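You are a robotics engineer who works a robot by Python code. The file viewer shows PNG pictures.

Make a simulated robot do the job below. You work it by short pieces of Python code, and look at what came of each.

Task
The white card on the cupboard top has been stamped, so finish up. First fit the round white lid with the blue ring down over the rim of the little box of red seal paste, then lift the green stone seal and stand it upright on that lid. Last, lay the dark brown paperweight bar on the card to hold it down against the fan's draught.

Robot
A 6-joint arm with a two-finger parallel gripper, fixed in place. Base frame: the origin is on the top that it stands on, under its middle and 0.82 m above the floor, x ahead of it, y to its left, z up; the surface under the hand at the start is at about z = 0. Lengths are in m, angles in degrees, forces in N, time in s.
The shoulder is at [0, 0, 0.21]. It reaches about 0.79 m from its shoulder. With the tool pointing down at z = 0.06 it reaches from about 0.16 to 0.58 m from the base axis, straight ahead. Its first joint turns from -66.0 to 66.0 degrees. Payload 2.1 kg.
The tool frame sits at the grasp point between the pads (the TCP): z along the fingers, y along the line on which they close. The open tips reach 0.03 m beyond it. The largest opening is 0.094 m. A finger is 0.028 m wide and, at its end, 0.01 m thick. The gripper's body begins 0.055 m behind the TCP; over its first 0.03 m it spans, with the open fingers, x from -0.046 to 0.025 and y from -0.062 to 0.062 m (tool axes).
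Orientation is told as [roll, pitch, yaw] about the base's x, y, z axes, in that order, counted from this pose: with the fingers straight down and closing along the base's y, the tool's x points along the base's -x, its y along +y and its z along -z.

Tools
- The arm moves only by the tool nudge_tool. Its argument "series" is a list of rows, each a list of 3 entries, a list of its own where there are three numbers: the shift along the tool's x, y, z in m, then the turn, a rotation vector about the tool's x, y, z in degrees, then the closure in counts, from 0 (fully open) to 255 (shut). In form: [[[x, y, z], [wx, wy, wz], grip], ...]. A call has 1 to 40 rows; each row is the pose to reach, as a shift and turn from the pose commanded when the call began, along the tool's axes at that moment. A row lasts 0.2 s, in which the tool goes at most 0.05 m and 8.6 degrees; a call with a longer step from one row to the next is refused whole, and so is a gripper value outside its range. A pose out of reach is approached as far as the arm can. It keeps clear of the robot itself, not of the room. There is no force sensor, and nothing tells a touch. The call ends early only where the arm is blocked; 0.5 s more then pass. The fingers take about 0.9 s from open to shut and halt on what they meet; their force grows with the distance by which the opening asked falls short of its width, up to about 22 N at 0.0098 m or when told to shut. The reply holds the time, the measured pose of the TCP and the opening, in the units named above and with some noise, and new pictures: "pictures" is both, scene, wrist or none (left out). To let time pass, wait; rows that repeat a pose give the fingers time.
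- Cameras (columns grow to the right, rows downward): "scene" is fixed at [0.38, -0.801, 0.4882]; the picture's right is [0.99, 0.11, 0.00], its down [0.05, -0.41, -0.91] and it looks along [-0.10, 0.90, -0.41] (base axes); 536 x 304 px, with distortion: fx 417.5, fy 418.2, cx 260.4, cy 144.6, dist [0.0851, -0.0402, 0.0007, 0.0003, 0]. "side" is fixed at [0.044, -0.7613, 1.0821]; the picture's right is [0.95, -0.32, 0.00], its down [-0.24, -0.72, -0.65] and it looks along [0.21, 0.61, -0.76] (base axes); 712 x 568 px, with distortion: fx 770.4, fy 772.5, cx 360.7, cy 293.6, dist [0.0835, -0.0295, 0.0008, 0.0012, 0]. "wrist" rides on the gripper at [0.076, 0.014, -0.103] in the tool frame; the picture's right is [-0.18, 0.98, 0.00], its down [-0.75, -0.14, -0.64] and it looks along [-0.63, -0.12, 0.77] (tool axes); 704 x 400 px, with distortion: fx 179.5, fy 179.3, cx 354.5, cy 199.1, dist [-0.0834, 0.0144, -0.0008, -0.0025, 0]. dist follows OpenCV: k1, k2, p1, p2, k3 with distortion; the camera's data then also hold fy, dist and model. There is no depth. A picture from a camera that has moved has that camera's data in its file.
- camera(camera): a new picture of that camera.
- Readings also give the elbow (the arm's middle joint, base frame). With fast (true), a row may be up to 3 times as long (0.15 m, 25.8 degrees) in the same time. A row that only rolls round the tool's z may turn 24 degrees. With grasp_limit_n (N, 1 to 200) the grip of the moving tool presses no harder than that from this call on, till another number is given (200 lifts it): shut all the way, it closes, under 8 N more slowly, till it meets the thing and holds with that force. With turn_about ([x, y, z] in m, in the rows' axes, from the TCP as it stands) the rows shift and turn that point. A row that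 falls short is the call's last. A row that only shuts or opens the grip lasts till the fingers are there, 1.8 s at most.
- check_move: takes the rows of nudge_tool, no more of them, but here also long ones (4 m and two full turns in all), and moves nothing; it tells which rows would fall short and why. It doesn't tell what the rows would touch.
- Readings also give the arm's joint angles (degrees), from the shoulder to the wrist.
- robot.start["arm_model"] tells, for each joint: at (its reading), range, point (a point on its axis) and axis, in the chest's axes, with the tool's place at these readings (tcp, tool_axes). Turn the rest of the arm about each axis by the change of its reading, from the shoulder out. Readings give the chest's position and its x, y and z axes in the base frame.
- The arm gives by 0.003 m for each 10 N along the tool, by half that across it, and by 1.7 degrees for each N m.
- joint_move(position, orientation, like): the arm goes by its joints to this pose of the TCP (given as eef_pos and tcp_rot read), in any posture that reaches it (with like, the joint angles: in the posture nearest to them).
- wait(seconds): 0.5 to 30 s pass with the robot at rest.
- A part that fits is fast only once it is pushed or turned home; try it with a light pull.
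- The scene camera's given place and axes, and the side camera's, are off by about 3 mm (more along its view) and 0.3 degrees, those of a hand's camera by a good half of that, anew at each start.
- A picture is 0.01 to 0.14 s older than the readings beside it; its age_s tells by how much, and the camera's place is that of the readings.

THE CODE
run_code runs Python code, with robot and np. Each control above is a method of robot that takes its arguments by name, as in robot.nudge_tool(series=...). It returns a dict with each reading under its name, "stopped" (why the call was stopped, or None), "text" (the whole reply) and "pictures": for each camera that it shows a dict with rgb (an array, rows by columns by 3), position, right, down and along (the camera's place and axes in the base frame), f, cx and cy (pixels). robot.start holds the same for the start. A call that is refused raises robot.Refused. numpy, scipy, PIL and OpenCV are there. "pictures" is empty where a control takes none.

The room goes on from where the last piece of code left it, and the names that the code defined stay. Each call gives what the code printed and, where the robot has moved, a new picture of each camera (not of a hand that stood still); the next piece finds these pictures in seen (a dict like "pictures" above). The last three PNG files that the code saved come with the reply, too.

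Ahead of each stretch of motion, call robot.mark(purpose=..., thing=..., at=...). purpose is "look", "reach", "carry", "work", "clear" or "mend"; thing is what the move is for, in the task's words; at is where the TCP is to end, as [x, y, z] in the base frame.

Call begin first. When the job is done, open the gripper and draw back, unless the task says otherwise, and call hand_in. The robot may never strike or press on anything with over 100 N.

Request:
begin()

```text
The code runs in /workdir/runs/start0.
time_s: 0.0
eef_pos: [0.3404, -0.1315, 0.3449]
tcp_rot: [-0.1, -0.1, 0.0]
opening: 0.094
joint angles: [21.2, 6.5, 0.0, 70.6, 0.0, 89.9, -21.2]
elbow: [0.0274, -0.0102, 0.4593]
chest position: [-0.0004, -0.0003, 0.2096]
chest axes: [[1.0, 0.0, 0.0], [0.0, 1.0, 0.0], [0.0, 0.0, 1.0]]
at 0 s; pictures: scene, wrist, side
```

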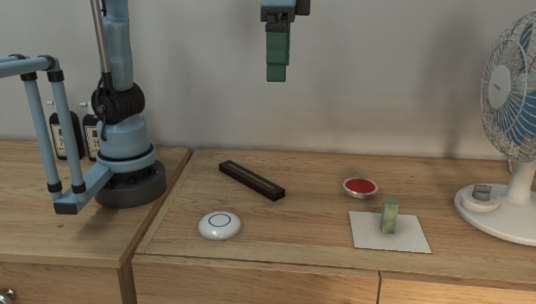

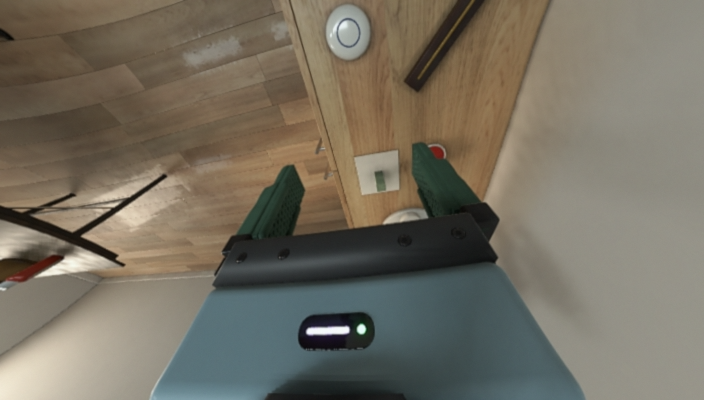

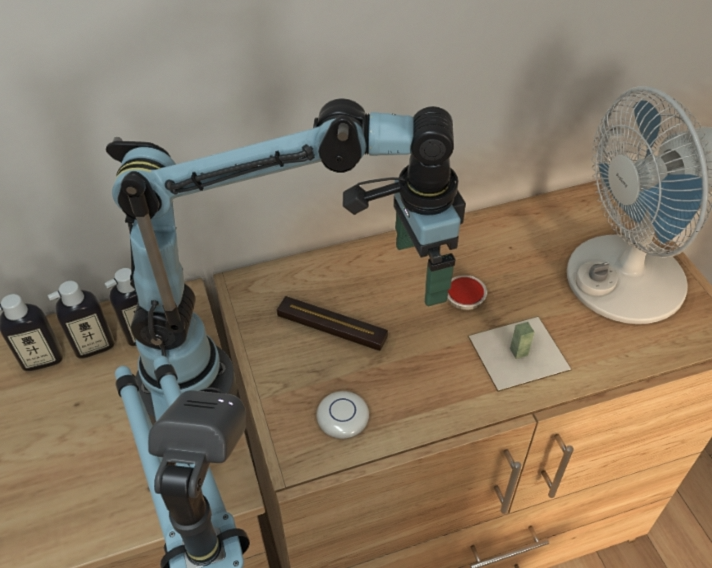

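```python
import cv2, json
from PIL import Image
S=robot.start
for k,v in S.items():
    if k!='pictures': print(k, v)
for k,p in S['pictures'].items():
    print(k,{a:(b if a!='rgb' else b.shape) for a,b in p.items()})
def crop(p,box,s,name):
    im=p['rgb'][box[1]:box[3],box[0]:box[2]]
    im=cv2.resize(im,None,fx=s,fy=s,interpolation=cv2.INTER_CUBIC)
    Image.fromarray(im).save(name)
P=S['pictures']
crop(P['scene'],(180,140,460,270),5,'a.png')
crop(P['side'],(260,250,600,460),4,'b.png')
crop(P['wrist'],(290,0,500,230),5,'c.png')
```

```text
stopped None
text time_s: 0.0
eef_pos: [0.3404, -0.1315, 0.3449]
tcp_rot: [-0.1, -0.1, 0.0]
opening: 0.094
joint angles: [21.2, 6.5, 0.0, 70.6, 0.0, 89.9, -21.2]
elbow: [0.0274, -0.0102, 0.4593]
chest position: [-0.0004, -0.0003, 0.2096]
chest axes: [[1.0, 0.0, 0.0], [0.0, 1.0, 0.0], [0.0, 0.0, 1.0]]
time_s 0.0
eef_pos [0.3404, -0.1315, 0.3449]
tcp_rot [-0.1, -0.1, 0.0]
opening 0.094
joint angles [21.2, 6.5, 0.0, 70.6, 0.0, 89.9, -21.2]
elbow [0.0274, -0.0102, 0.4593]
chest position [-0.0004, -0.0003, 0.2096]
chest axes [[1.0, 0.0, 0.0], [0.0, 1.0, 0.0], [0.0, 0.0, 1.0]]
arm_model {'at': [21.25, 6.54, 0.0, 70.61, -0.04, 89.92, -21.22], 'range': [[-64.0, 64.0], [-52.0, 84.0], [0.0, 0.0], [28.0, 167.0], [-164.0, 164.0], [-115.0, 115.0], [-172.0, 172.0]], 'point': [[0.0, 0.0, -0.11], [0.0, 0.0, 0.0], [0.008, -0.0031, 0.0745], [0.0266, -0.0103, 0.2484], [0.2463, -0.0958, 0.3314], [0.3395, -0.132, 0.3314], [0.3396, -0.1321, 0.2704]], 'axis': [[0.0, 0.0, -1.0], [0.0, 0.0, 0.0], [0.0, 0.0, 0.0], [0.0, 0.0, 0.0], [0.932, -0.3624, 0.0], [0.3624, 0.932, -0.0007], [0.001, -0.0011, -1.0]], 'slides': [False, False, False, False, False, False, False], 'tcp': [0.3397, -0.1323, 0.1354], 'tool_axes': [[-1.0, 0.0005, -0.001], [0.0005, 1.0, -0.0011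], [0.001, -0.0011, -1.0]]}
scene {'position': array([ 0.38  , -0.801 ,  0.4882]), 'right': array([0.9938, 0.1112, 0.    ]), 'down': array([ 0.046 , -0.4111, -0.9104]), 'along': array([-0.1012,  0.9048, -0.4137]), 'f': 417.5, 'cx': 260.4, 'cy': 144.6, 'fy': 418.2, 'dist': array([ 0.0851, -0.0402,  0.0007,  0.0003,  0.    ]), 'model': 'radial', 'age_s': 0.047, 'rgb': (304, 536, 3)}
wrist {'position': array([ 0.2632, -0.1169,  0.4479]), 'right': array([ 1.836e-01,  9.830e-01, -4.000e-04]), 'down': array([ 0.7526, -0.1403,  0.6433]), 'along': array([ 0.6324, -0.1185, -0.7655]), 'f': 179.5, 'cx': 354.5, 'cy': 199.1, 'fy': 179.3, 'dist': array([-0.0834,  0.0144, -0.0008, -0.0025,  0.    ]), 'model': 'radial', 'age_s': 0.036, 'rgb': (400, 704, 3)}
side {'position': array([ 0.044 , -0.7613,  1.0821]), 'right': array([ 0.9473, -0.3203,  0.    ]), 'down': array([-0.2442, -0.7222, -0.6471]), 'along': array([ 0.2073,  0.613 , -0.7624]), 'f': 770.4, 'cx': 360.7, 'cy': 293.6, 'fy': 772.5, 'dist': array([ 0.0835, -0.0295,  0.0008,  0.0012,  0.    ]), 'model': 'radial', 'age_s': 0.022, 'rgb': (568, 712, 3)}
at 0 s; pictures: a.png, b.png, c.png
```

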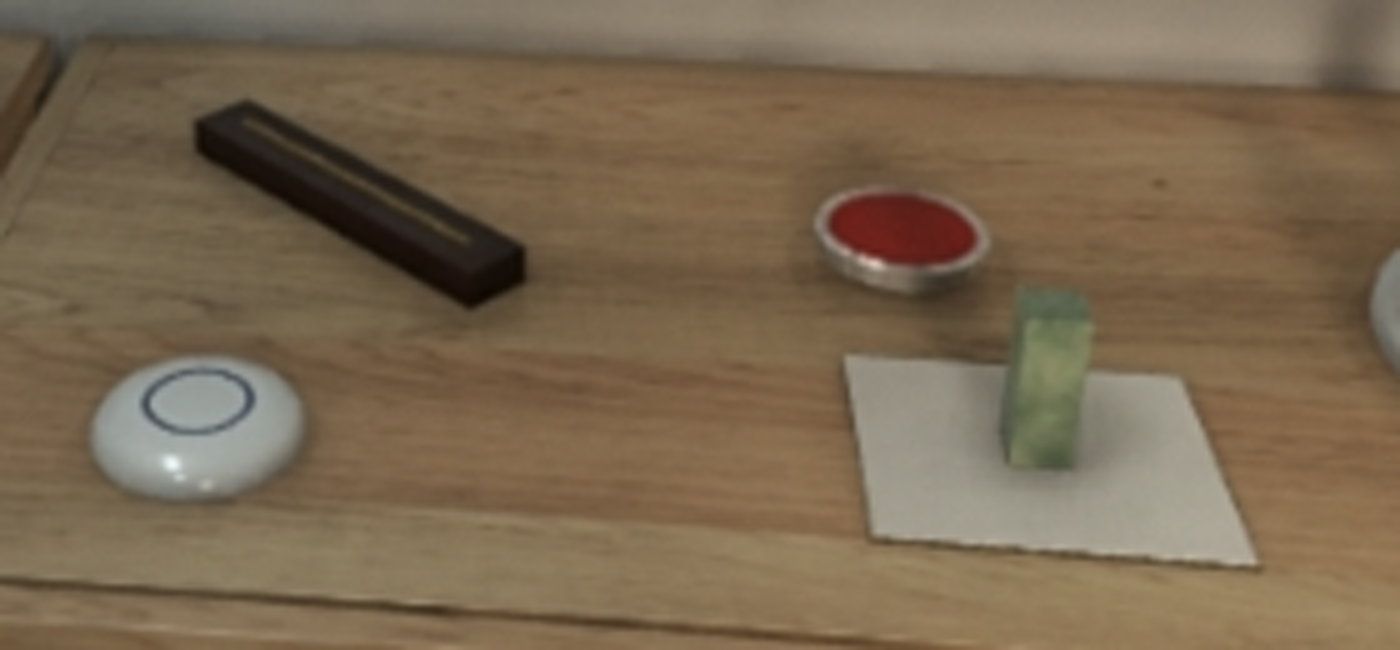

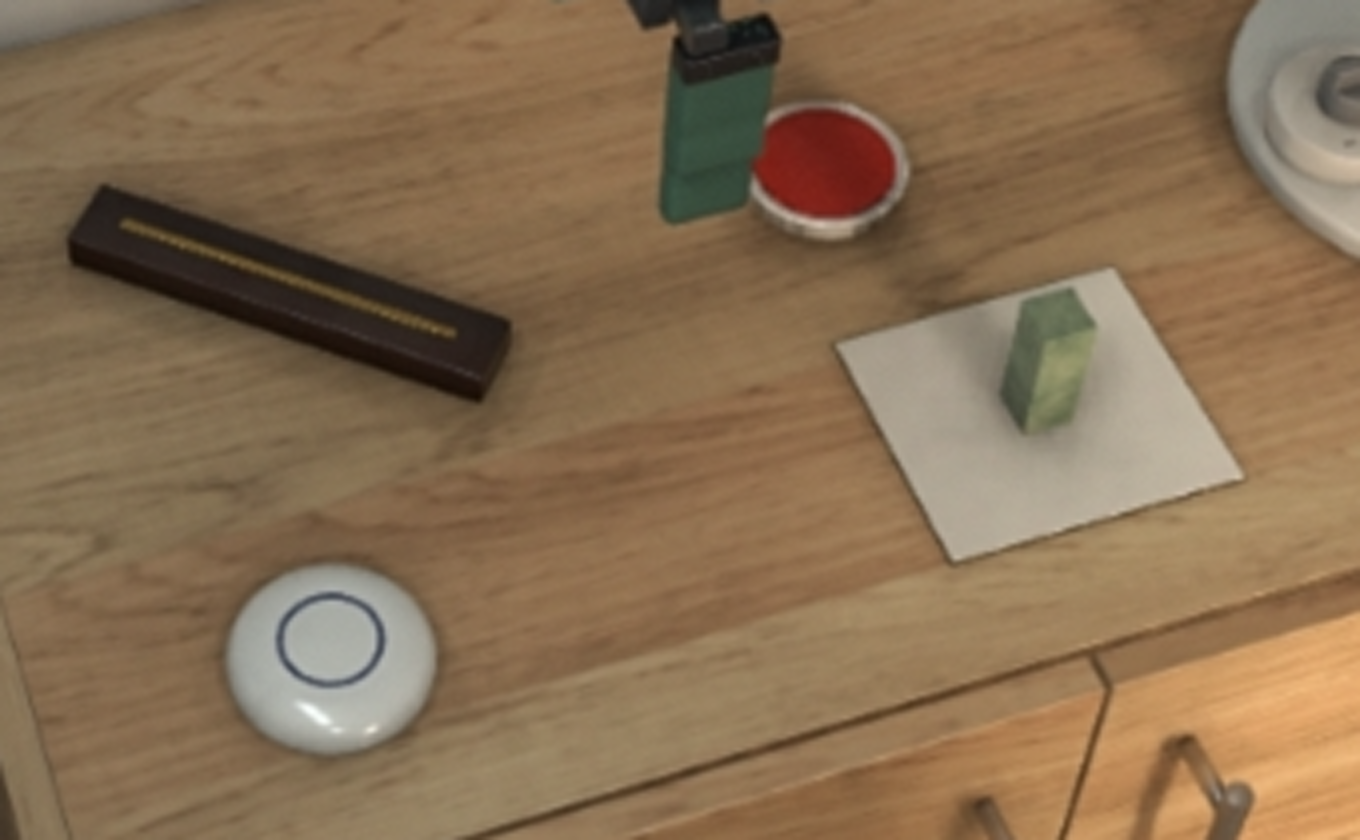

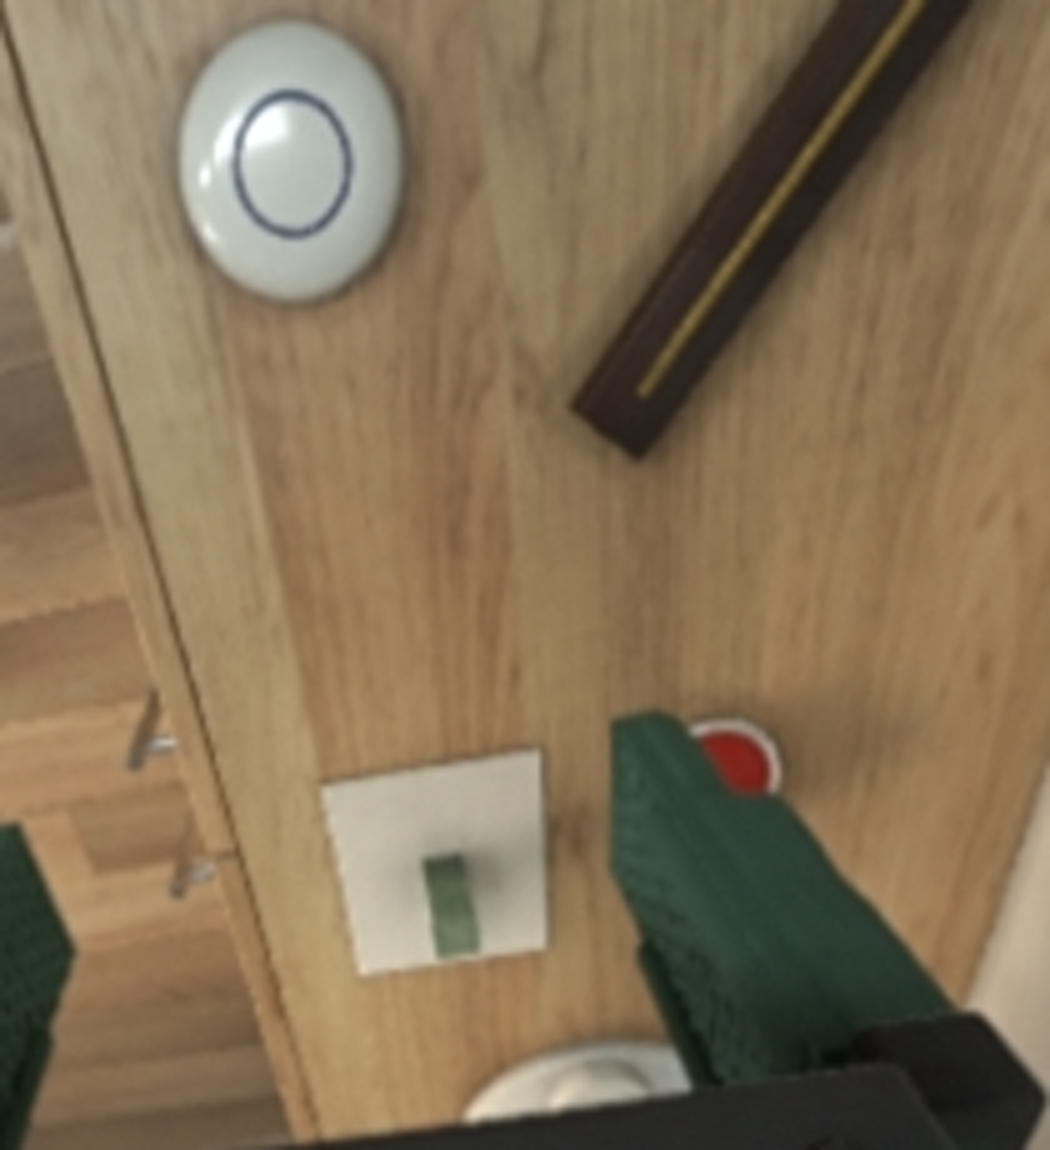

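```python
from scipy.optimize import least_squares
from scipy.spatial.transform import Rotation as Rot
np.set_printoptions(precision=4,suppress=True,linewidth=160)
def KD(p): return np.array([[p['f'],0,p['cx']],[0,p['fy'],p['cy']],[0,0,1.]]), np.array(p['dist'],float)
def RM(p):
    M=np.array([p['right'],p['down'],p['along']],float)
    u,s,vt=np.linalg.svd(M); return u@vt
def proj(p,X):
    X=np.atleast_2d(np.array(X,float)); K,D=KD(p)
    c=(X-p['position'])@RM(p).T
    x=c[:,0]/c[:,2]; y=c[:,1]/c[:,2]; r2=x*x+y*y
    k=1+D[0]*r2+D[1]*r2*r2+D[4]*r2**3
    xd=x*k+2*D[2]*x*y+D[3]*(r2+2*x*x); yd=y*k+D[2]*(r2+2*y*y)+2*D[3]*x*y
    return np.stack([K[0,0]*xd+K[0,2],K[1,1]*yd+K[1,2]],1)
def ray(p,uv):
    K,D=KD(p)
    n=cv2.undistortPointsIter(np.array(uv,float).reshape(-1,1,2),K,D,None,None,(3,100,1e-10)).reshape(-1,2)
    d=np.c_[n,np.ones(len(n))]@RM(p)
    return d/np.linalg.norm(d,axis=1,keepdims=True)
def onz(p,uv,z):
    d=ray(p,uv); t=(z-p['position'][2])/d[:,2]
    return p['position']+d*t[:,None]
def tri(obs):
    A=np.zeros((3,3));b=np.zeros(3)
    for p,uv in obs:
        d=ray(p,uv)[0];M=np.eye(3)-np.outer(d,d);A+=M;b+=M@p['position']
    X=np.linalg.solve(A,b)
    return X,[np.round(proj(p,X)[0]-np.array(uv),2) for p,uv in obs]
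def un(U,V,x0,y0,s): return ((U+.5)/s-.5+x0,(V+.5)/s-.5+y0)
a=lambda U,V:(P['scene'],un(U,V,180,140,5))
b=lambda U,V:(P['side'],un(U,V,260,250,4))
c=lambda U,V:(P['wrist'],un(U,V,290,0,5))
feat={'card_-x+y':[a(845,355),b(836,345),c(540,749)],
'card_+x+y':[a(1182,377),b(1113,267),c(547,947)],
'card_+x-y':[a(1259,565),b(1244,478),c(360,975)],
'card_-x-y':[a(872,538),b(953,561),c(323,786)],
'ring':[a(198,401),b(331,639),c(293,164)],
'paste':[a(902,229),b(825,162)],
'gold end':[a(470,241),b(456,334),c(643,396)],
'gold end2':[a(244,119),b(122,223)],
'seal top --':[a(1028,319),b(1047,340)],
'seal top +-':[a(1092,320),b(1097,326)],
'seal top ++':[a(1078,290),b(1073,287)],
'seal top -+':[a(1019,289),b(1023,299)],
'seal bot --':[a(1010,466),b(1026,435)],
'seal bot +-':[a(1075,468),b(1074,421)],
'bar top1':[a(195,122),b(68,238)],
'bar top2':[a(246,99),b(104,185)],
'bar top3':[a(525,249),b(512,323)],
'bar top4':[a(472,276),b(484,378)],
'bar bot4':[a(472,308),b(481,401)],
}
for k,o in feat.items():
    print(k,*tri(o))
    if len(o)==3: print('    2cam',tri(o[:2])[0])
```

```text
card_-x+y [ 0.4837 -0.0425 -0.0001] [array([ 1.48, -0.07]), array([-1.9 , -0.15]), array([-0.54,  0.03])]
    2cam [ 0.482  -0.0485  0.0049]
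card_+x+y [ 0.6179 -0.0425  0.0004] [array([ 1.5 , -0.09]), array([-1.85,  0.09]), array([-0.29,  0.07])]
    2cam [ 0.616  -0.047   0.0042]
card_+x-y [ 0.6178 -0.1615  0.0006] [array([1.81, 0.14]), array([-1.83, -0.36]), array([-0.37, -0.09])]
    2cam [ 0.6148 -0.1669  0.0059]
card_-x-y [ 0.4844 -0.1605 -0.0013] [array([ 1.99, -0.19]), array([-1.86,  0.07]), array([-0.47, -0.21])]
    2cam [ 0.4824 -0.1654  0.0036]
ring [ 0.2253 -0.1224  0.0119] [array([ 1.55, -0.28]), array([-2.04,  0.38]), array([-0.7 ,  0.41])]
    2cam [ 0.2257 -0.1274  0.0164]
paste [0.5141 0.0408 0.016 ] [array([ 1.37, -0.67]), array([-1.46,  1.16])]
gold end [0.3231 0.0043 0.0169] [array([ 1.63, -0.22]), array([-1.9 , -0.16]), array([-0.97, -0.17])]
    2cam [ 0.3223 -0.0024  0.0217]
gold end2 [0.2019 0.1035 0.0216] [array([ 0.99, -0.62]), array([-1.04,  1.24])]
seal top -- [ 0.5377 -0.1165  0.0697] [array([ 1.53, -0.69]), array([-1.5,  1.1])]
seal top +- [ 0.5597 -0.1173  0.0713] [array([ 1.42, -0.6 ]), array([-1.39,  0.96])]
seal top ++ [ 0.5591 -0.0961  0.0713] [array([ 1.67, -0.72]), array([-1.65,  1.15])]
seal top -+ [ 0.5383 -0.0934  0.0685] [array([ 1.56, -0.7 ]), array([-1.55,  1.14])]
seal bot -- [ 0.5378 -0.1188  0.0061] [array([ 1.44, -0.67]), array([-1.38,  1.09])]
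seal bot +- [ 0.5608 -0.1187  0.0068] [array([ 1.1 , -0.48]), array([-1.06,  0.79])]
bar top1 [0.1772 0.1057 0.0177] [array([ 1.13, -0.71]), array([-1.18,  1.44])]
bar top2 [0.1994 0.127  0.0213] [array([ 1.26, -0.78]), array([-1.35,  1.59])]
bar top3 [ 0.3471 -0.0039  0.0205] [array([ 1.26, -0.74]), array([-1.27,  1.35])]
bar top4 [ 0.3258 -0.0274  0.0196] [array([ 1.33, -0.81]), array([-1.32,  1.46])]
bar bot4 [ 0.3255 -0.0265  0.0027] [array([ 1.11, -0.68]), array([-1.09,  1.22])]
at 0 s; pictures: none, as the robot has not moved
```

```python
def avg(cam,n=8):
    ims=[];p=None;pos=[];ax=[]
    for i in range(n):
        r=robot.camera(camera=cam); p=dict(r['pictures'][cam]); ims.append(p['rgb'].astype(np.float32)); pos.append(p['position']); ax.append([p['right'],p['down'],p['along']])
    p['f32']=np.mean(ims,0); p['rgb']=np.clip(p['f32']+.5,0,255).astype(np.uint8); p['position']=np.mean(pos,0)
    ax=np.mean(ax,0); p['right'],p['down'],p['along']=ax
    return p,r
A0={}
for cam in ['scene','side','wrist']:
    A0[cam],r=avg(cam)
print(r['text'])
def crop(p,box,s,name=None,gain=1.0):
    im=p['rgb'][box[1]:box[3],box[0]:box[2]]
    im=cv2.resize(im,None,fx=s,fy=s,interpolation=cv2.INTER_CUBIC)
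    if gain!=1: im=(255*(im/255.)**(1/gain)).astype(np.uint8)
    if name: Image.fromarray(im).save(name)
    return im
i1=crop(A0['scene'],(190,200,250,250),12); i2=crop(A0['scene'],(330,165,390,215),12)
i3=crop(A0['side'],(308,385,378,445),10); i4=crop(A0['side'],(432,262,502,322),10)
Image.fromarray(np.vstack([np.hstack([i1,i2])[:,:1400],np.hstack([i3,i4])])).save('a.png')
crop(A0['scene'],(240,0,330,100),10,'b.png',1.3)
crop(A0['side'],(370,190,490,320),8,'c.png',1.3)
```

```text
taken
at 0 s; pictures: a.png, b.png, c.png
```

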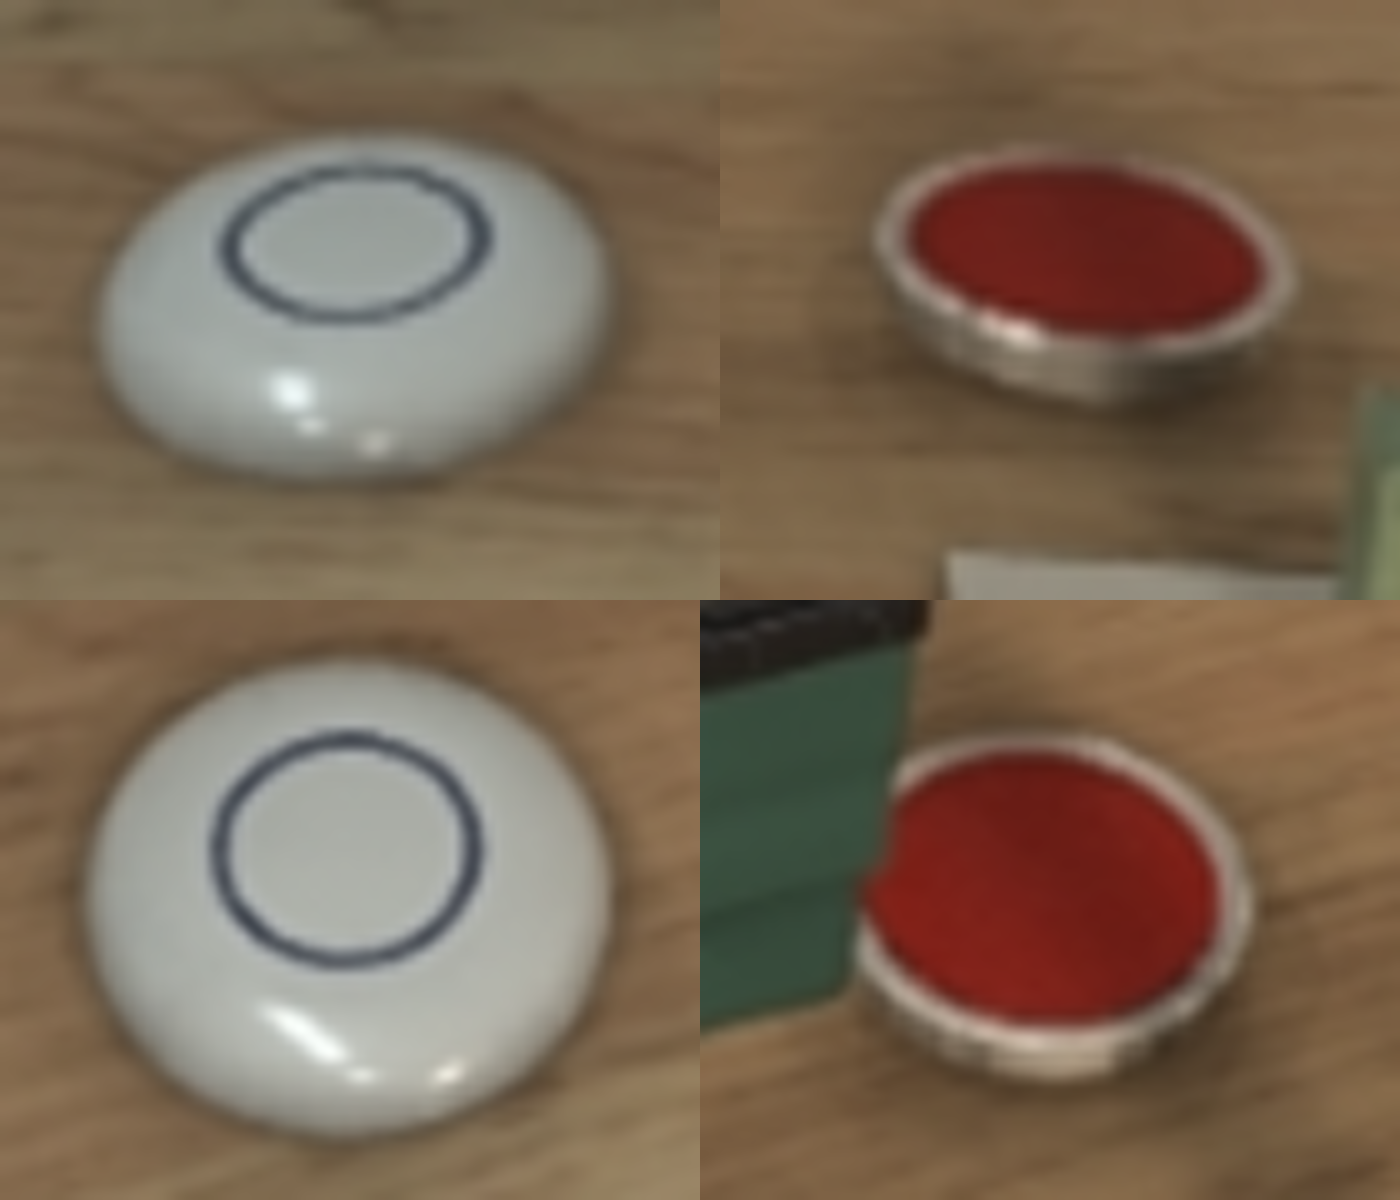

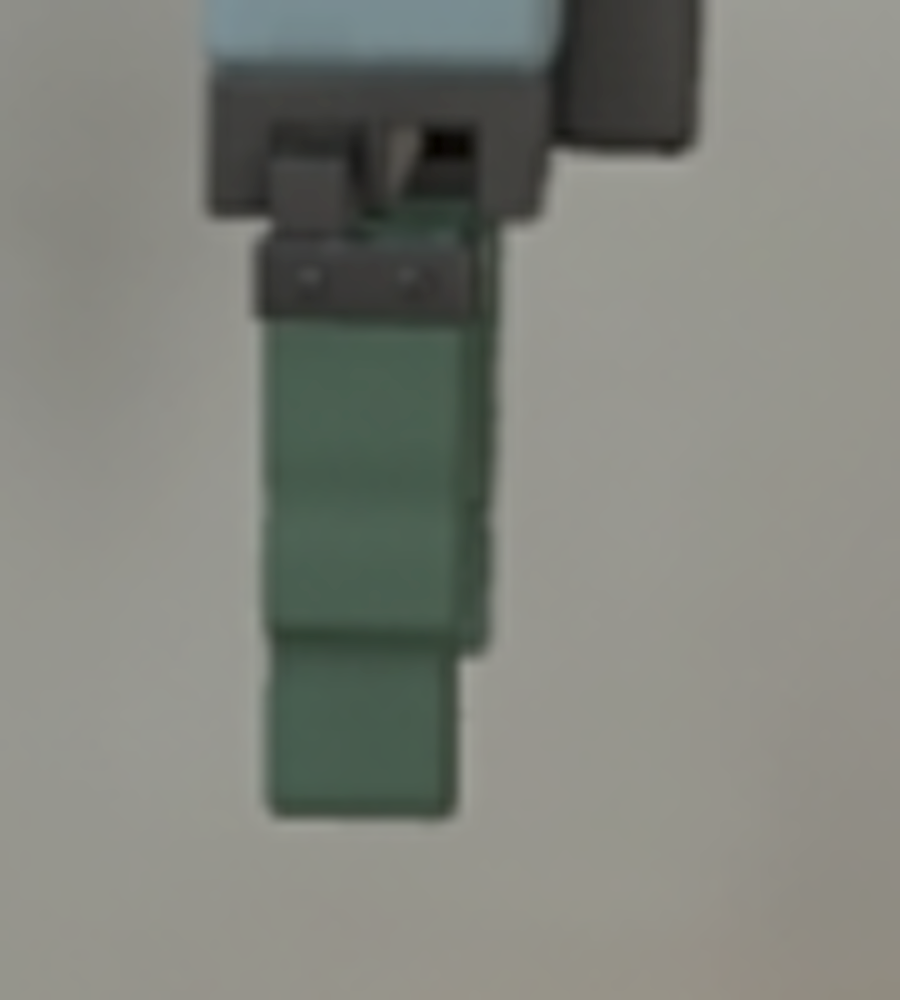

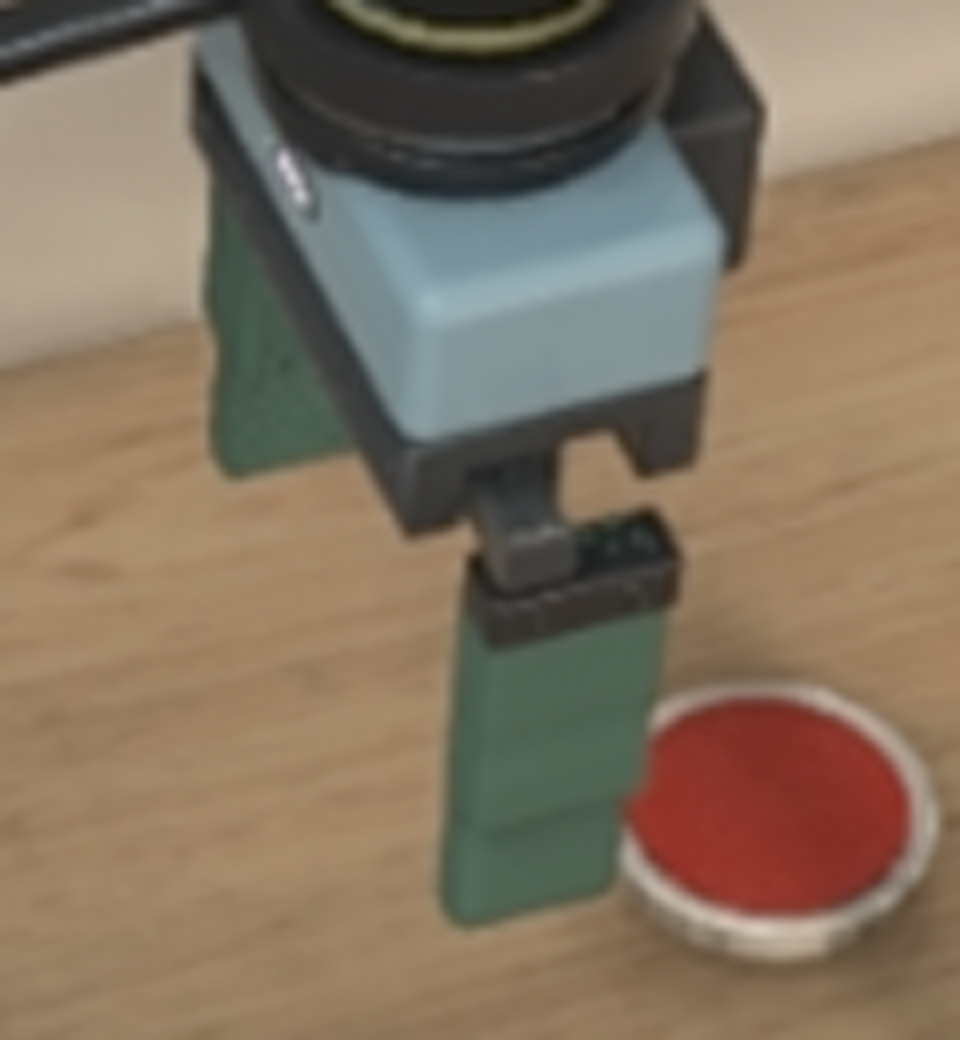

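```python
from scipy.ndimage import map_coordinates, gaussian_filter1d
def samp(im,uv): return map_coordinates(im,[uv[...,1],uv[...,0]],order=3,mode='nearest')
def F(p): return p.get('f32',p['rgb'].astype(np.float32))
def refine(im,pts,nrm,mode,w=3.0,step=0.1,minc=0):
    t=np.arange(-w,w+1e-6,step)
    uv=pts[:,None,:]+nrm[:,None,:]*t[None,:,None]
    v=samp(im,uv)
    if mode=='min': g=-gaussian_filter1d(v,3,axis=1); g=g-g.mean(1,keepdims=True)
    elif mode=='max': g=gaussian_filter1d(v,3,axis=1); g=g-g.mean(1,keepdims=True)
    elif mode=='fall': g=-gaussian_filter1d(v,4,axis=1,order=1,mode='nearest')/step
    elif mode=='rise': g=gaussian_filter1d(v,4,axis=1,order=1,mode='nearest')/step
    i=g.argmax(1); s=g.max(1)
    ok=(i>1)&(i<len(t)-2)&(s>minc)
    return (pts+nrm*t[i][:,None])[ok], s[ok], ok
def circ(c,r,n=72,a0=0,a1=360):
    th=np.radians(np.linspace(a0,a1,n,endpoint=False)); return np.array(c)+r*np.c_[np.cos(th),np.sin(th),0*th]
def ell_pts(cen,a,b,ang=0,n=72):
    th=np.linspace(0,2*np.pi,n,endpoint=False);R=np.array([[np.cos(ang),-np.sin(ang)],[np.sin(ang),np.cos(ang)]])
    pts=np.c_[a*np.cos(th),b*np.sin(th)]@R.T+cen
    nr=np.c_[np.cos(th)/a,np.sin(th)/b]@R.T; nr/=np.linalg.norm(nr,axis=1,keepdims=True)
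    return pts,nr
def curve_n(uv):
    t=np.roll(uv,-1,0)-np.roll(uv,1,0); n=np.c_[t[:,1],-t[:,0]]; n/=np.linalg.norm(n,axis=1,keepdims=True)
    if np.mean(np.sum(n*(uv-uv.mean(0)),1))<0: n=-n
    return n
def gray(p): return F(p).mean(2)
def red(p): f=F(p); return f[...,0]-f[...,1]
def green(p): return F(p)[...,1]
def blue(p): return F(p)[...,2]
def circle_edge(p,c,r,chan,mode,uvc=None,w=3,minc=0,n=72):
    uv=proj(p,circ(c,r,n))
    if uvc is not None: uv=uv-proj(p,c)[0]+np.array(uvc)
    return refine(chan(p),uv,curve_n(uv),mode,w,minc=minc)
def line_edge(p,uv0,uv1,chan,mode,inside,w=2.5,n=20,minc=0):
    uv0=np.array(uv0);uv1=np.array(uv1);t=np.linspace(.1,.9,n)[:,None];pts=uv0+(uv1-uv0)*t
    d=uv1-uv0;nr=np.array([d[1],-d[0]])/np.linalg.norm(d)
    if nr@(uv0-np.array(inside))<0: nr=-nr
    return refine(chan(p),pts,np.tile(nr,(n,1)),mode,w,minc=minc)
def show(p,box,s,ptsl=[],name=None,gain=1.0,curves=[]):
    im=crop(p,box,s,None,gain).copy()
    cols=[(255,255,0),(0,255,255),(255,0,255),(0,255,0),(255,128,0),(255,0,0)]
    for j,pts in enumerate(ptsl):
        for u,v in np.atleast_2d(pts):
            cv2.circle(im,(int(round(((u-box[0]+.5)*s-.5)*16)),int(round(((v-box[1]+.5)*s-.5)*16))),24,cols[j%6],-1,cv2.LINE_AA,4)
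    for j,pts in enumerate(curves):
        q=np.round(((np.array(pts)-np.array(box[:2])+.5)*s-.5)*16).astype(np.int32)
        cv2.polylines(im,[q],True,cols[j%6],1,cv2.LINE_AA,4)
    if name: Image.fromarray(im).save(name)
    return im
E={}
cams=['scene','side','wrist']
for i,cam in enumerate(cams):
    p=A0[cam]
    E[cam,'ring']=circle_edge(p,[0.2253,-0.1224,0.014],0.0205,gray,'min',feat['ring'][i][1],minc=10)[0]
    if i<2:
        e,s,ok=circle_edge(p,[0.514,0.041,0.016],0.0325,green,'rise',feat['paste'][i][1],minc=15,w=2.5); E[cam,'paste']=e
    ks=['card_-x+y','card_+x+y','card_+x-y','card_-x-y']; cs=[feat[k][i][1] for k in ks]
    for j in range(4):
        E[cam,'card%d'%j]=line_edge(p,cs[j],cs[(j+1)%4],blue,'fall',np.mean(cs,0),minc=15)[0]
show(A0['scene'],(190,165,440,260),5,[v for k,v in E.items() if k[0]=='scene'],'a.png')
show(A0['side'],(310,265,580,445),5,[v for k,v in E.items() if k[0]=='side'],'b.png')
show(A0['wrist'],(310,0,460,205),5,[v for k,v in E.items() if k[0]=='wrist'],'c.png');
```

```text
at 0 s; pictures: a.png, b.png, c.png
```

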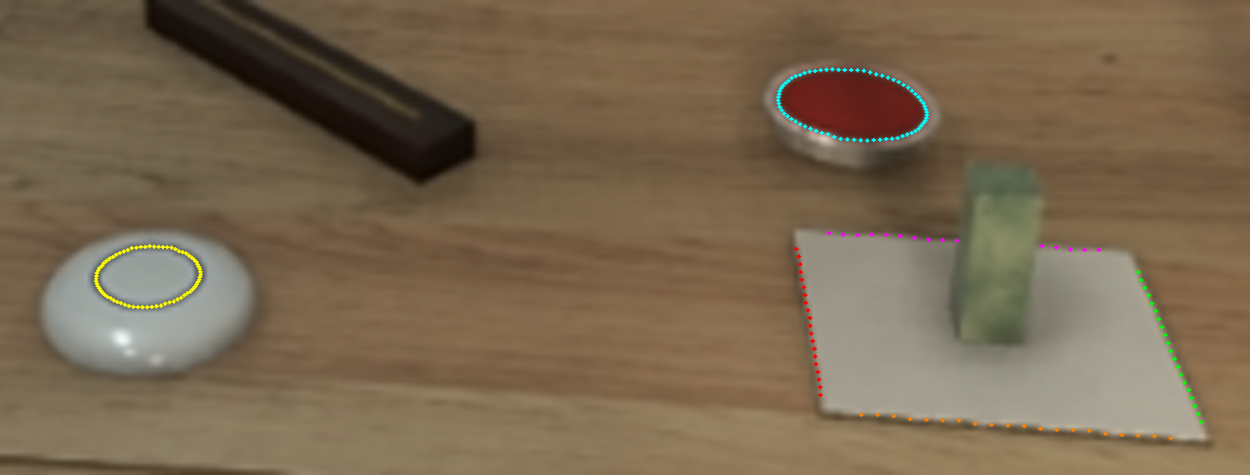

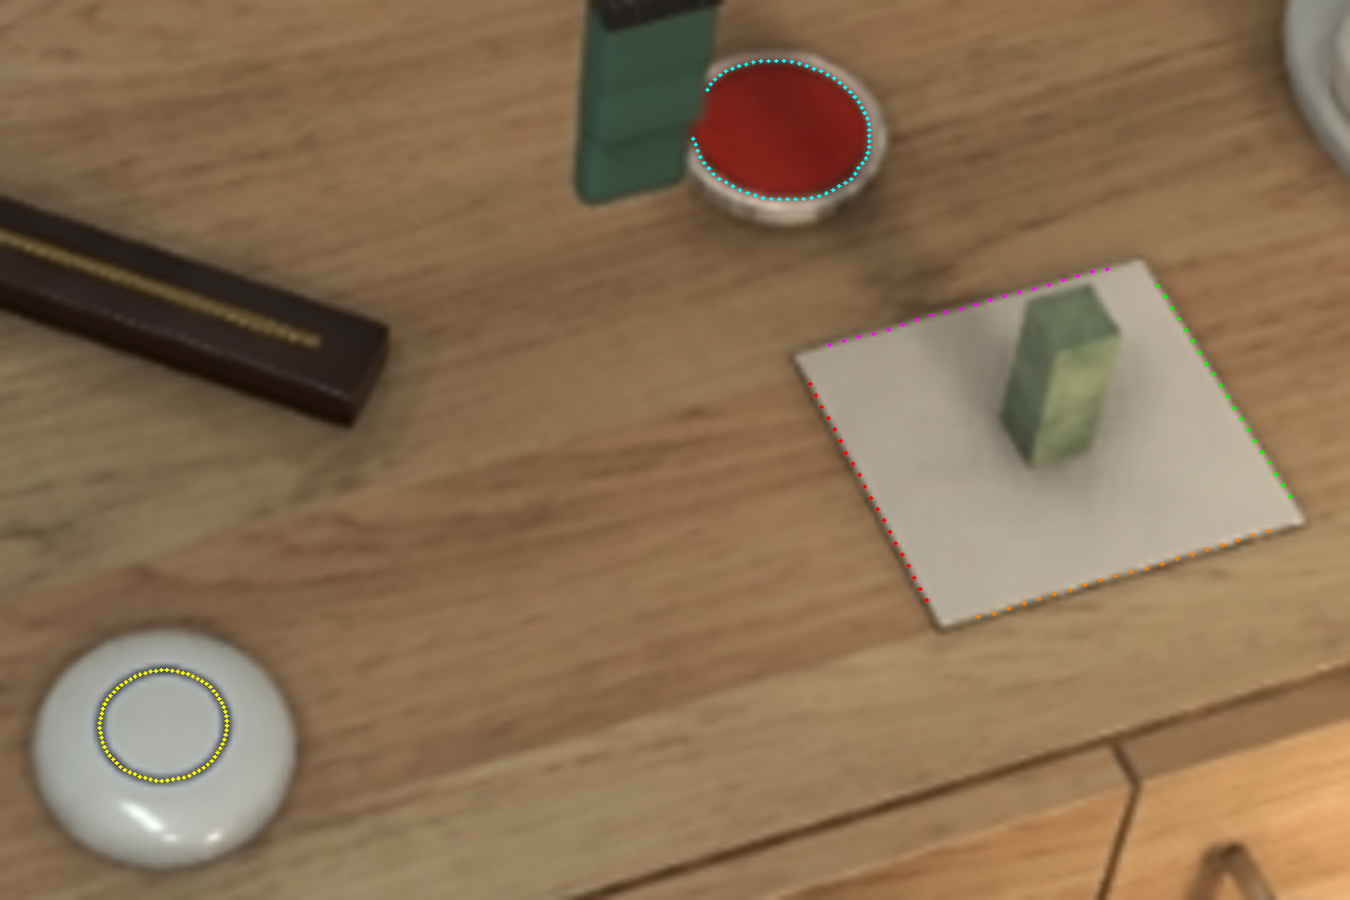

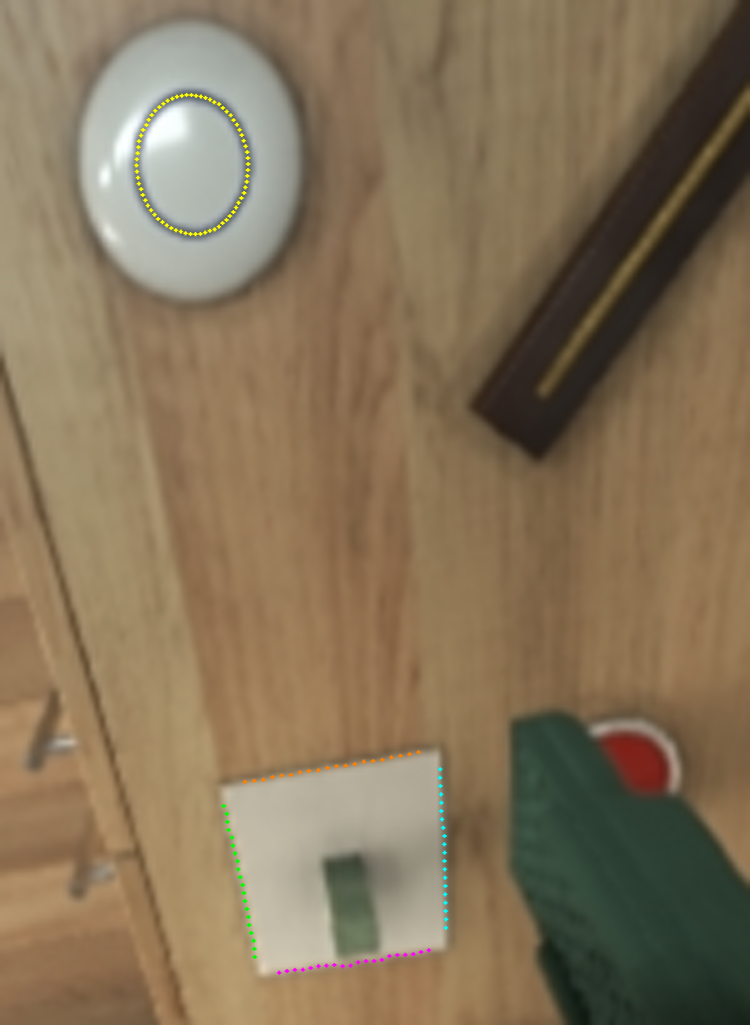

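```python
R0=np.diag([-1.,1,-1])
def Rtool(rpy): return Rot.from_euler('xyz',rpy,degrees=True).as_matrix()@R0
def adj(p,d):
    # d: 3 shifts in camera axes (m), 3 turns in camera axes (rad)
    M=RM(p); q=dict(p); q['position']=p['position']+M.T@d[:3]
    M2=Rot.from_rotvec(d[3:6]).as_matrix()@M
    q['right'],q['down'],q['along']=M2; return q
def circ_res(p,pts,c,r):
    X=onz(p,pts,c[2]); d=X-c; d/=np.linalg.norm(d,axis=1,keepdims=True)
    Y=c+d*r; T=np.c_[-d[:,1],d[:,0],0*d[:,0]]
    u=proj(p,Y); t=proj(p,Y+T*1e-4)-u; t/=np.linalg.norm(t,axis=1,keepdims=True)
    e=pts-u; return e[:,0]*t[:,1]-e[:,1]*t[:,0]
def line_res(p,pts,X0,X1):
    X=onz(p,pts,X0[2]); d=(X1-X0)/np.linalg.norm(X1-X0); Y=X0+np.outer((X-X0)@d,d)
    u=proj(p,Y); t=proj(p,Y+d*1e-4)-u; t/=np.linalg.norm(t,axis=1,keepdims=True)
    e=pts-u; return e[:,0]*t[:,1]-e[:,1]*t[:,0]
def rect(cx,cy,z,L,W,a):
    R=np.array([[np.cos(a),-np.sin(a)],[np.sin(a),np.cos(a)]])
    q=np.array([[-L,W],[L,W],[L,-W],[-L,-W]])/2@R.T+[cx,cy]
    return np.c_[q,np.full(4,z)]
tcp0=np.array(S['eef_pos']);Rt0=Rtool(S['tcp_rot'])
known=[('scene',A0['scene'],tcp0+Rt0@[0,-.057,.03],un(362,820,240,0,10),.5),
       ('side',A0['side'],tcp0+Rt0@[0,-.057,.03],un(540,913,370,190,8),.7)]
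pfeat={k:feat[k] for k in ['gold end','gold end2','bar top1','bar top2','bar top3','bar top4','seal top --','seal top +-','seal top ++','seal top -+','seal bot --','seal bot +-','bar bot4']}
views=[(cam,A0[cam],{k[1]:v for k,v in E.items() if k[0]==cam}) for cam in cams]
def pack(D): 
    ks=list(D); return np.concatenate([np.atleast_1d(D[k]) for k in ks]),[(k,len(np.atleast_1d(D[k]))) for k in ks]
def unpack(x,sp):
    D={};i=0
    for k,n in sp: D[k]=x[i:i+n]; i+=n
    return D
D0={'scene':np.zeros(6),'side':np.zeros(6),'wrist':np.zeros(6),'ring':np.array([.2253,-.1224,.014,.02]),'paste':np.array([.514,.041,.016,.031]),'card':np.array([.55,-.102,.001,.134,.119,0])}
for k,o in pfeat.items(): D0[k]=tri(o)[0]
sig={'scene':np.r_[.003,.003,.005,[np.radians(.3)]*3],'side':np.r_[.003,.003,.005,[np.radians(.3)]*3],'wrist':np.r_[.0017,.0017,.0025,[np.radians(.17)]*3]}
def resid(x,sp,verbose=False):
    D=unpack(x,sp); r=[D[c]/sig[c] for c in cams]
    for vi,(cam,p,obs) in enumerate(views):
        q=adj(p,D[cam])
        if 'v%d'%vi in D:
            q=adj(q,D['v%d'%vi]); r.append(D['v%d'%vi]/np.r_[[.0004]*3,[np.radians(.08)]*3])
        for k,pts in obs.items():
            if k.startswith('card'):
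                j=int(k[4]);C=rect(*D['card']);e=line_res(q,pts,C[j],C[(j+1)%4]); w=1/(.2*np.sqrt(len(e)))
            else: e=circ_res(q,pts,D[k][:3],D[k][3]); w=1/(.12*np.sqrt(len(e)/2))
            r.append(e*w)
            if verbose: print(vi,cam,k,round(e.mean(),2),round(e.std(),2))
    for cam,p,X,uv,s in known:
        e=proj(adj(p,D[cam]),X)[0]-uv; r.append(e/s)
        if verbose: print('known',cam,e)
    for k,o in pfeat.items():
        for cam,(p,uv) in zip(cams,o): r.append((proj(adj(p,D[cam]),D[k])[0]-uv)/.5)
    r.append([(D['card'][2]-0.001)/0.004])
    return np.concatenate(r)
def solve(D0,verbose=True):
    x0,sp=pack(D0); s=least_squares(resid,x0,args=(sp,),x_scale=1e-3); D=unpack(s.x,sp)
    sd=unpack(np.sqrt(np.diag(np.linalg.inv(s.jac.T@s.jac))),sp)
    if verbose:
        resid(s.x,sp,True); print('cost',s.cost)
        for k in D: print(k,D[k],sd[k])
    return D
D=solve(D0)
```

```text
0 scene ring 0.02 0.09
0 scene paste 0.09 0.11
0 scene card0 0.01 0.16
0 scene card1 -0.04 0.1
0 scene card2 0.02 0.14
0 scene card3 -0.12 0.12
1 side ring 0.01 0.06
1 side paste -0.07 0.21
1 side card0 0.07 0.14
1 side card1 -0.01 0.08
1 side card2 -0.0 0.12
1 side card3 0.04 0.08
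2 wrist ring -0.02 0.07
2 wrist card0 -0.09 0.12
2 wrist card1 0.09 0.23
2 wrist card2 -0.02 0.16
2 wrist card3 0.11 0.11
known scene [0.2058 0.1375]
known side [-0.0668 -0.42  ]
cost 13.734081010296107
scene [ 0.0025  0.0002 -0.0002 -0.0024 -0.0041 -0.0026] [0.0018 0.0019 0.0027 0.0027 0.0026 0.003 ]
side [-0.0006 -0.0024  0.0005  0.0002  0.0006 -0.0005] [0.0023 0.0023 0.0039 0.0022 0.0021 0.0026]
wrist [ 0.0008  0.0006  0.0012  0.0011 -0.0014 -0.    ] [0.0014 0.0013 0.0011 0.0024 0.0025 0.0026]
ring [ 0.2276 -0.1206  0.0131  0.0205] [0.001  0.0015 0.0018 0.0001]
paste [0.5179 0.0475 0.0127 0.0328] [0.0014 0.0023 0.0022 0.0002]
card [ 0.5535 -0.0998 -0.      0.1346  0.1193  0.0014] [0.0014 0.0017 0.002  0.0007 0.0007 0.0051]
gold end [0.3255 0.0067 0.0169] [0.0012 0.0022 0.0025]
gold end2 [0.2044 0.1113 0.0187] [0.0014 0.0034 0.0032]
bar top1 [0.1796 0.1136 0.015 ] [0.0014 0.0035 0.0032]
bar top2 [0.2021 0.1351 0.0186] [0.0014 0.0036 0.0033]
bar top3 [0.3504 0.0035 0.017 ] [0.0013 0.0028 0.0028]
bar top4 [ 0.3289 -0.02    0.0161] [0.0012 0.0027 0.0028]
seal top -- [ 0.5423 -0.1101  0.0658] [0.0016 0.0023 0.0025]
seal top +- [ 0.5644 -0.111   0.0674] [0.0017 0.0024 0.0025]
seal top ++ [ 0.5638 -0.0897  0.0675] [0.0017 0.0024 0.0025]
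seal top -+ [ 0.5429 -0.0869  0.0647] [0.0016 0.0024 0.0025]
seal bot -- [ 0.5425 -0.1121  0.0014] [0.0017 0.0025 0.0029]
seal bot +- [ 0.5656 -0.112   0.002 ] [0.0018 0.0025 0.0029]
bar bot4 [ 0.3285 -0.0191 -0.0011] [0.0013 0.0027 0.0029]
at 0 s; pictures: none, as the robot has not moved
```

```python
import matplotlib; matplotlib.use('Agg'); import matplotlib.pyplot as plt
```

```text
Traceback (most recent call last):
  File "code6", line 2, in <module>
    import matplotlib; matplotlib.use('Agg'); import matplotlib.pyplot as plt
    ^^^^^^^^^^^^^^^^^
ModuleNotFoundError: No module named 'matplotlib'
at 0 s; pictures: none, as the robot has not moved
```

```python
def chroma(p): f=F(p); return (f[...,2]-f[...,0])/(f.sum(2)+20)*300
def rz_plot(items,name,rmax=.05,zr=(-.006,.03),sc=24000):
    W=int(rmax*sc);H=int((zr[1]-zr[0])*sc); im=np.full((H,W,3),255,np.uint8)
    for r in np.arange(0,rmax,.005): cv2.line(im,(int(r*sc),0),(int(r*sc),H),(200,200,200),1); cv2.putText(im,'%d'%round(r*1000),(int(r*sc)+2,H-4),0,.5,(0,0,0))
    for z in np.arange(-.005,zr[1],.005): y=int((zr[1]-z)*sc); cv2.line(im,(0,y),(W,y),(200,200,200),1); cv2.putText(im,'%d'%round(z*1000),(2,y-2),0,.5,(0,0,0))
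    for q,pts,c,col in items:
        zs=np.linspace(zr[0],zr[1],60)
        rr=np.array([np.linalg.norm(onz(q,pts,z)[:,:2]-c[:2],axis=1) for z in zs])
        for j in range(len(pts)):
            cv2.polylines(im,[np.c_[rr[:,j]*sc,(zr[1]-zs)*sc].astype(np.int32)],False,col,1,cv2.LINE_AA)
    Image.fromarray(im).save(name)
Q={c:adj(A0[c],D[c]) for c in cams}
items=[];sil={};ims=[]
for cam,col in zip(cams,[(255,0,0),(0,150,0),(0,0,255)]):
    q=Q[cam]; pts,s,ok=circle_edge(q,[*D['ring'][:2],.004],.042,blue,'fall',w=3,minc=5,n=48); sil[cam]=pts
    items.append((q,pts,D['ring'],col))
    u=proj(q,D['ring'][:3])[0].astype(int); ims.append(show(q,(u[0]-32,max(0,u[1]-30),u[0]+32,max(0,u[1]-30)+66),7,[pts]))
Image.fromarray(np.hstack(ims)).save('a.png')
rz_plot(items,'b.png')
```

```text
at 0 s; pictures: a.png, b.png
```

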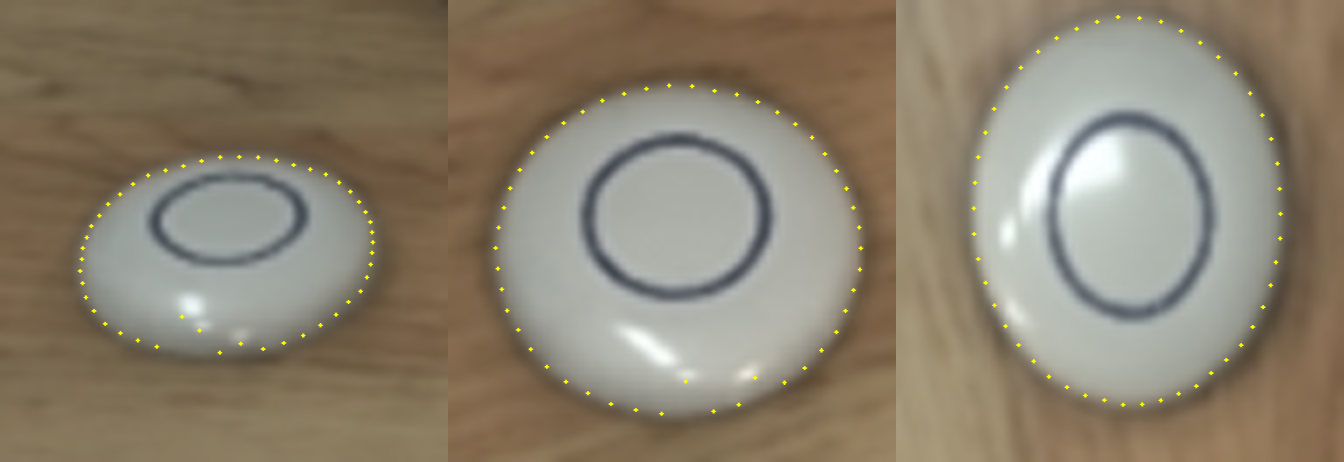

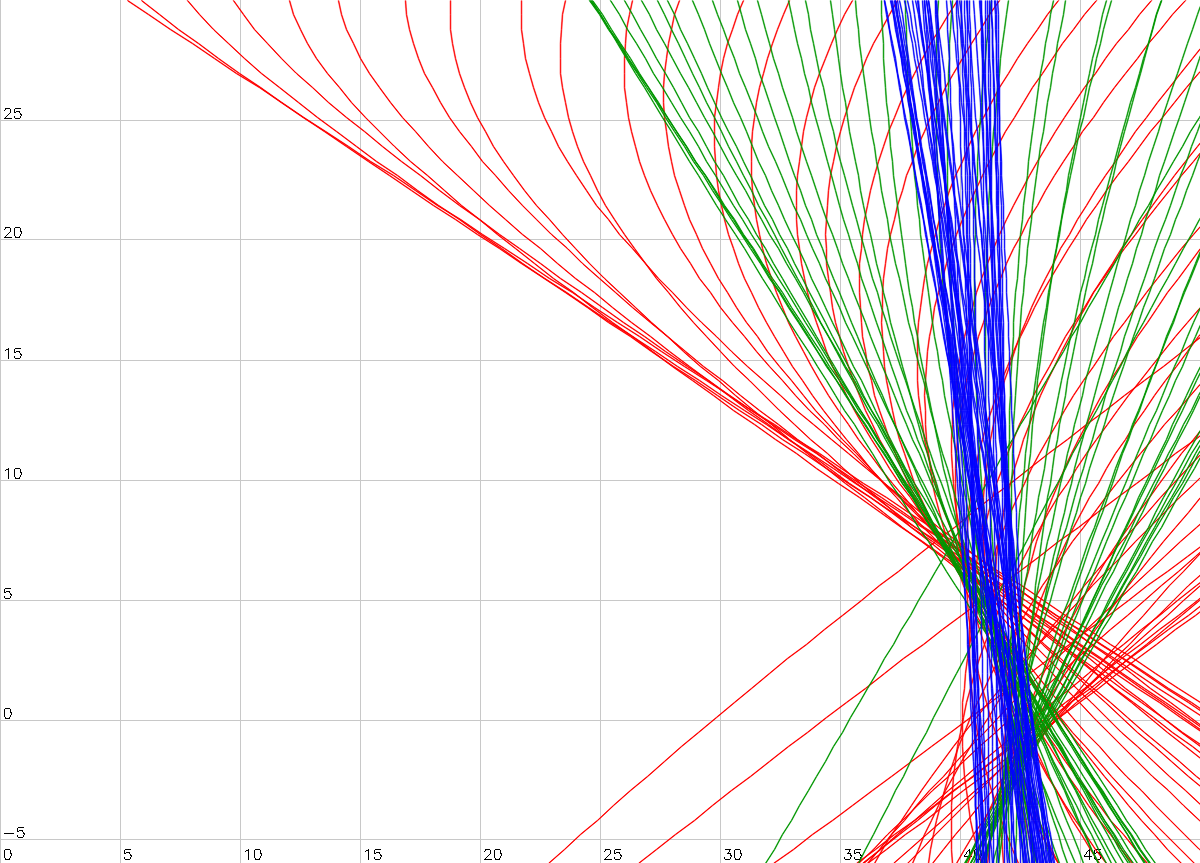

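```python
from scipy.spatial.transform import Slerp
from scipy.interpolate import CubicSpline
cmd={'p':np.array(S['eef_pos']),'R':Rtool([0,0,0]),'g':0}
log=[]
def rows_for(poses):
    out=[]
    for p,R,g in poses:
        out.append([(cmd['R'].T@(np.array(p)-cmd['p'])).round(5).tolist(),np.degrees(Rot.from_matrix(cmd['R'].T@R).as_rotvec()).round(3).tolist(),int(round(g))])
    return out
def go(poses,**kw):
    r=robot.nudge_tool(series=rows_for(poses),**kw)
    cmd['p']=np.array(poses[-1][0],float);cmd['R']=poses[-1][1];cmd['g']=poses[-1][2]
    print({k:r[k] for k in ['time_s','eef_pos','tcp_rot','opening','stopped']},'cmd',cmd['p'])
    log.append((dict(cmd),{k:v for k,v in r.items() if k!='pictures'}))
    return r
def ease(t): return t*t*(3-2*t)
def bez(ctrl,n,R1=None,g1=None,rspan=(0,1),gspan=(0,1)):
    C=np.array([cmd['p']]+[np.array(c,float) for c in ctrl]); 
    from math import comb
    m=len(C)-1; tt=np.linspace(0,1,600); B=sum(comb(m,i)*np.outer(tt**i*(1-tt)**(m-i),C[i]) for i in range(m+1))
    s=np.r_[0,np.cumsum(np.linalg.norm(np.diff(B,axis=0),axis=1))]
    R1=cmd['R'] if R1 is None else R1; g1=cmd['g'] if g1 is None else g1
    sl=Slerp([0,1],Rot.from_matrix([cmd['R'],R1])); out=[]
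    for i in range(1,n+1):
        t=i/n; p=np.array([np.interp(ease(t)*s[-1],s,B[:,k]) for k in range(3)])
        tr=ease(np.clip((t-rspan[0])/(rspan[1]-rspan[0]),0,1)); tg=np.clip((t-gspan[0])/(gspan[1]-gspan[0]),0,1)
        out.append((p,sl(tr).as_matrix(),cmd['g']+(g1-cmd['g'])*tg))
    return out
def chk(poses):
    ps=np.array([cmd['p']]+[p[0] for p in poses]); Rs=[cmd['R']]+[p[1] for p in poses]
    print('max step',np.linalg.norm(np.diff(ps,axis=0),axis=1).max(),'max turn',max(np.degrees(Rot.from_matrix(Rs[i].T@Rs[i+1]).magnitude()) for i in range(len(poses))))
    print(robot.check_move(series=rows_for(poses))['text'])
lid=D['ring'][:2].copy()
poses=bez([[lid[0],lid[1],.20],[lid[0],lid[1],.07]],11)
chk(poses)
robot.mark(purpose='reach',thing='round white lid with the blue ring',at=[float(lid[0]),float(lid[1]),0.03])
r=go(poses)
A1={c:avg(c)[0] for c in cams}; r1=r
```

```text
max step 0.041175667139413515 max turn 0.0
every row is in reach
{'time_s': 2.6, 'eef_pos': [0.2276, -0.1204, 0.0704], 'tcp_rot': [-0.1, -0.1, 0.0], 'opening': 0.094, 'stopped': None} cmd [ 0.2276 -0.1206  0.07  ]
at 3 s; pictures: scene, wrist, side
```

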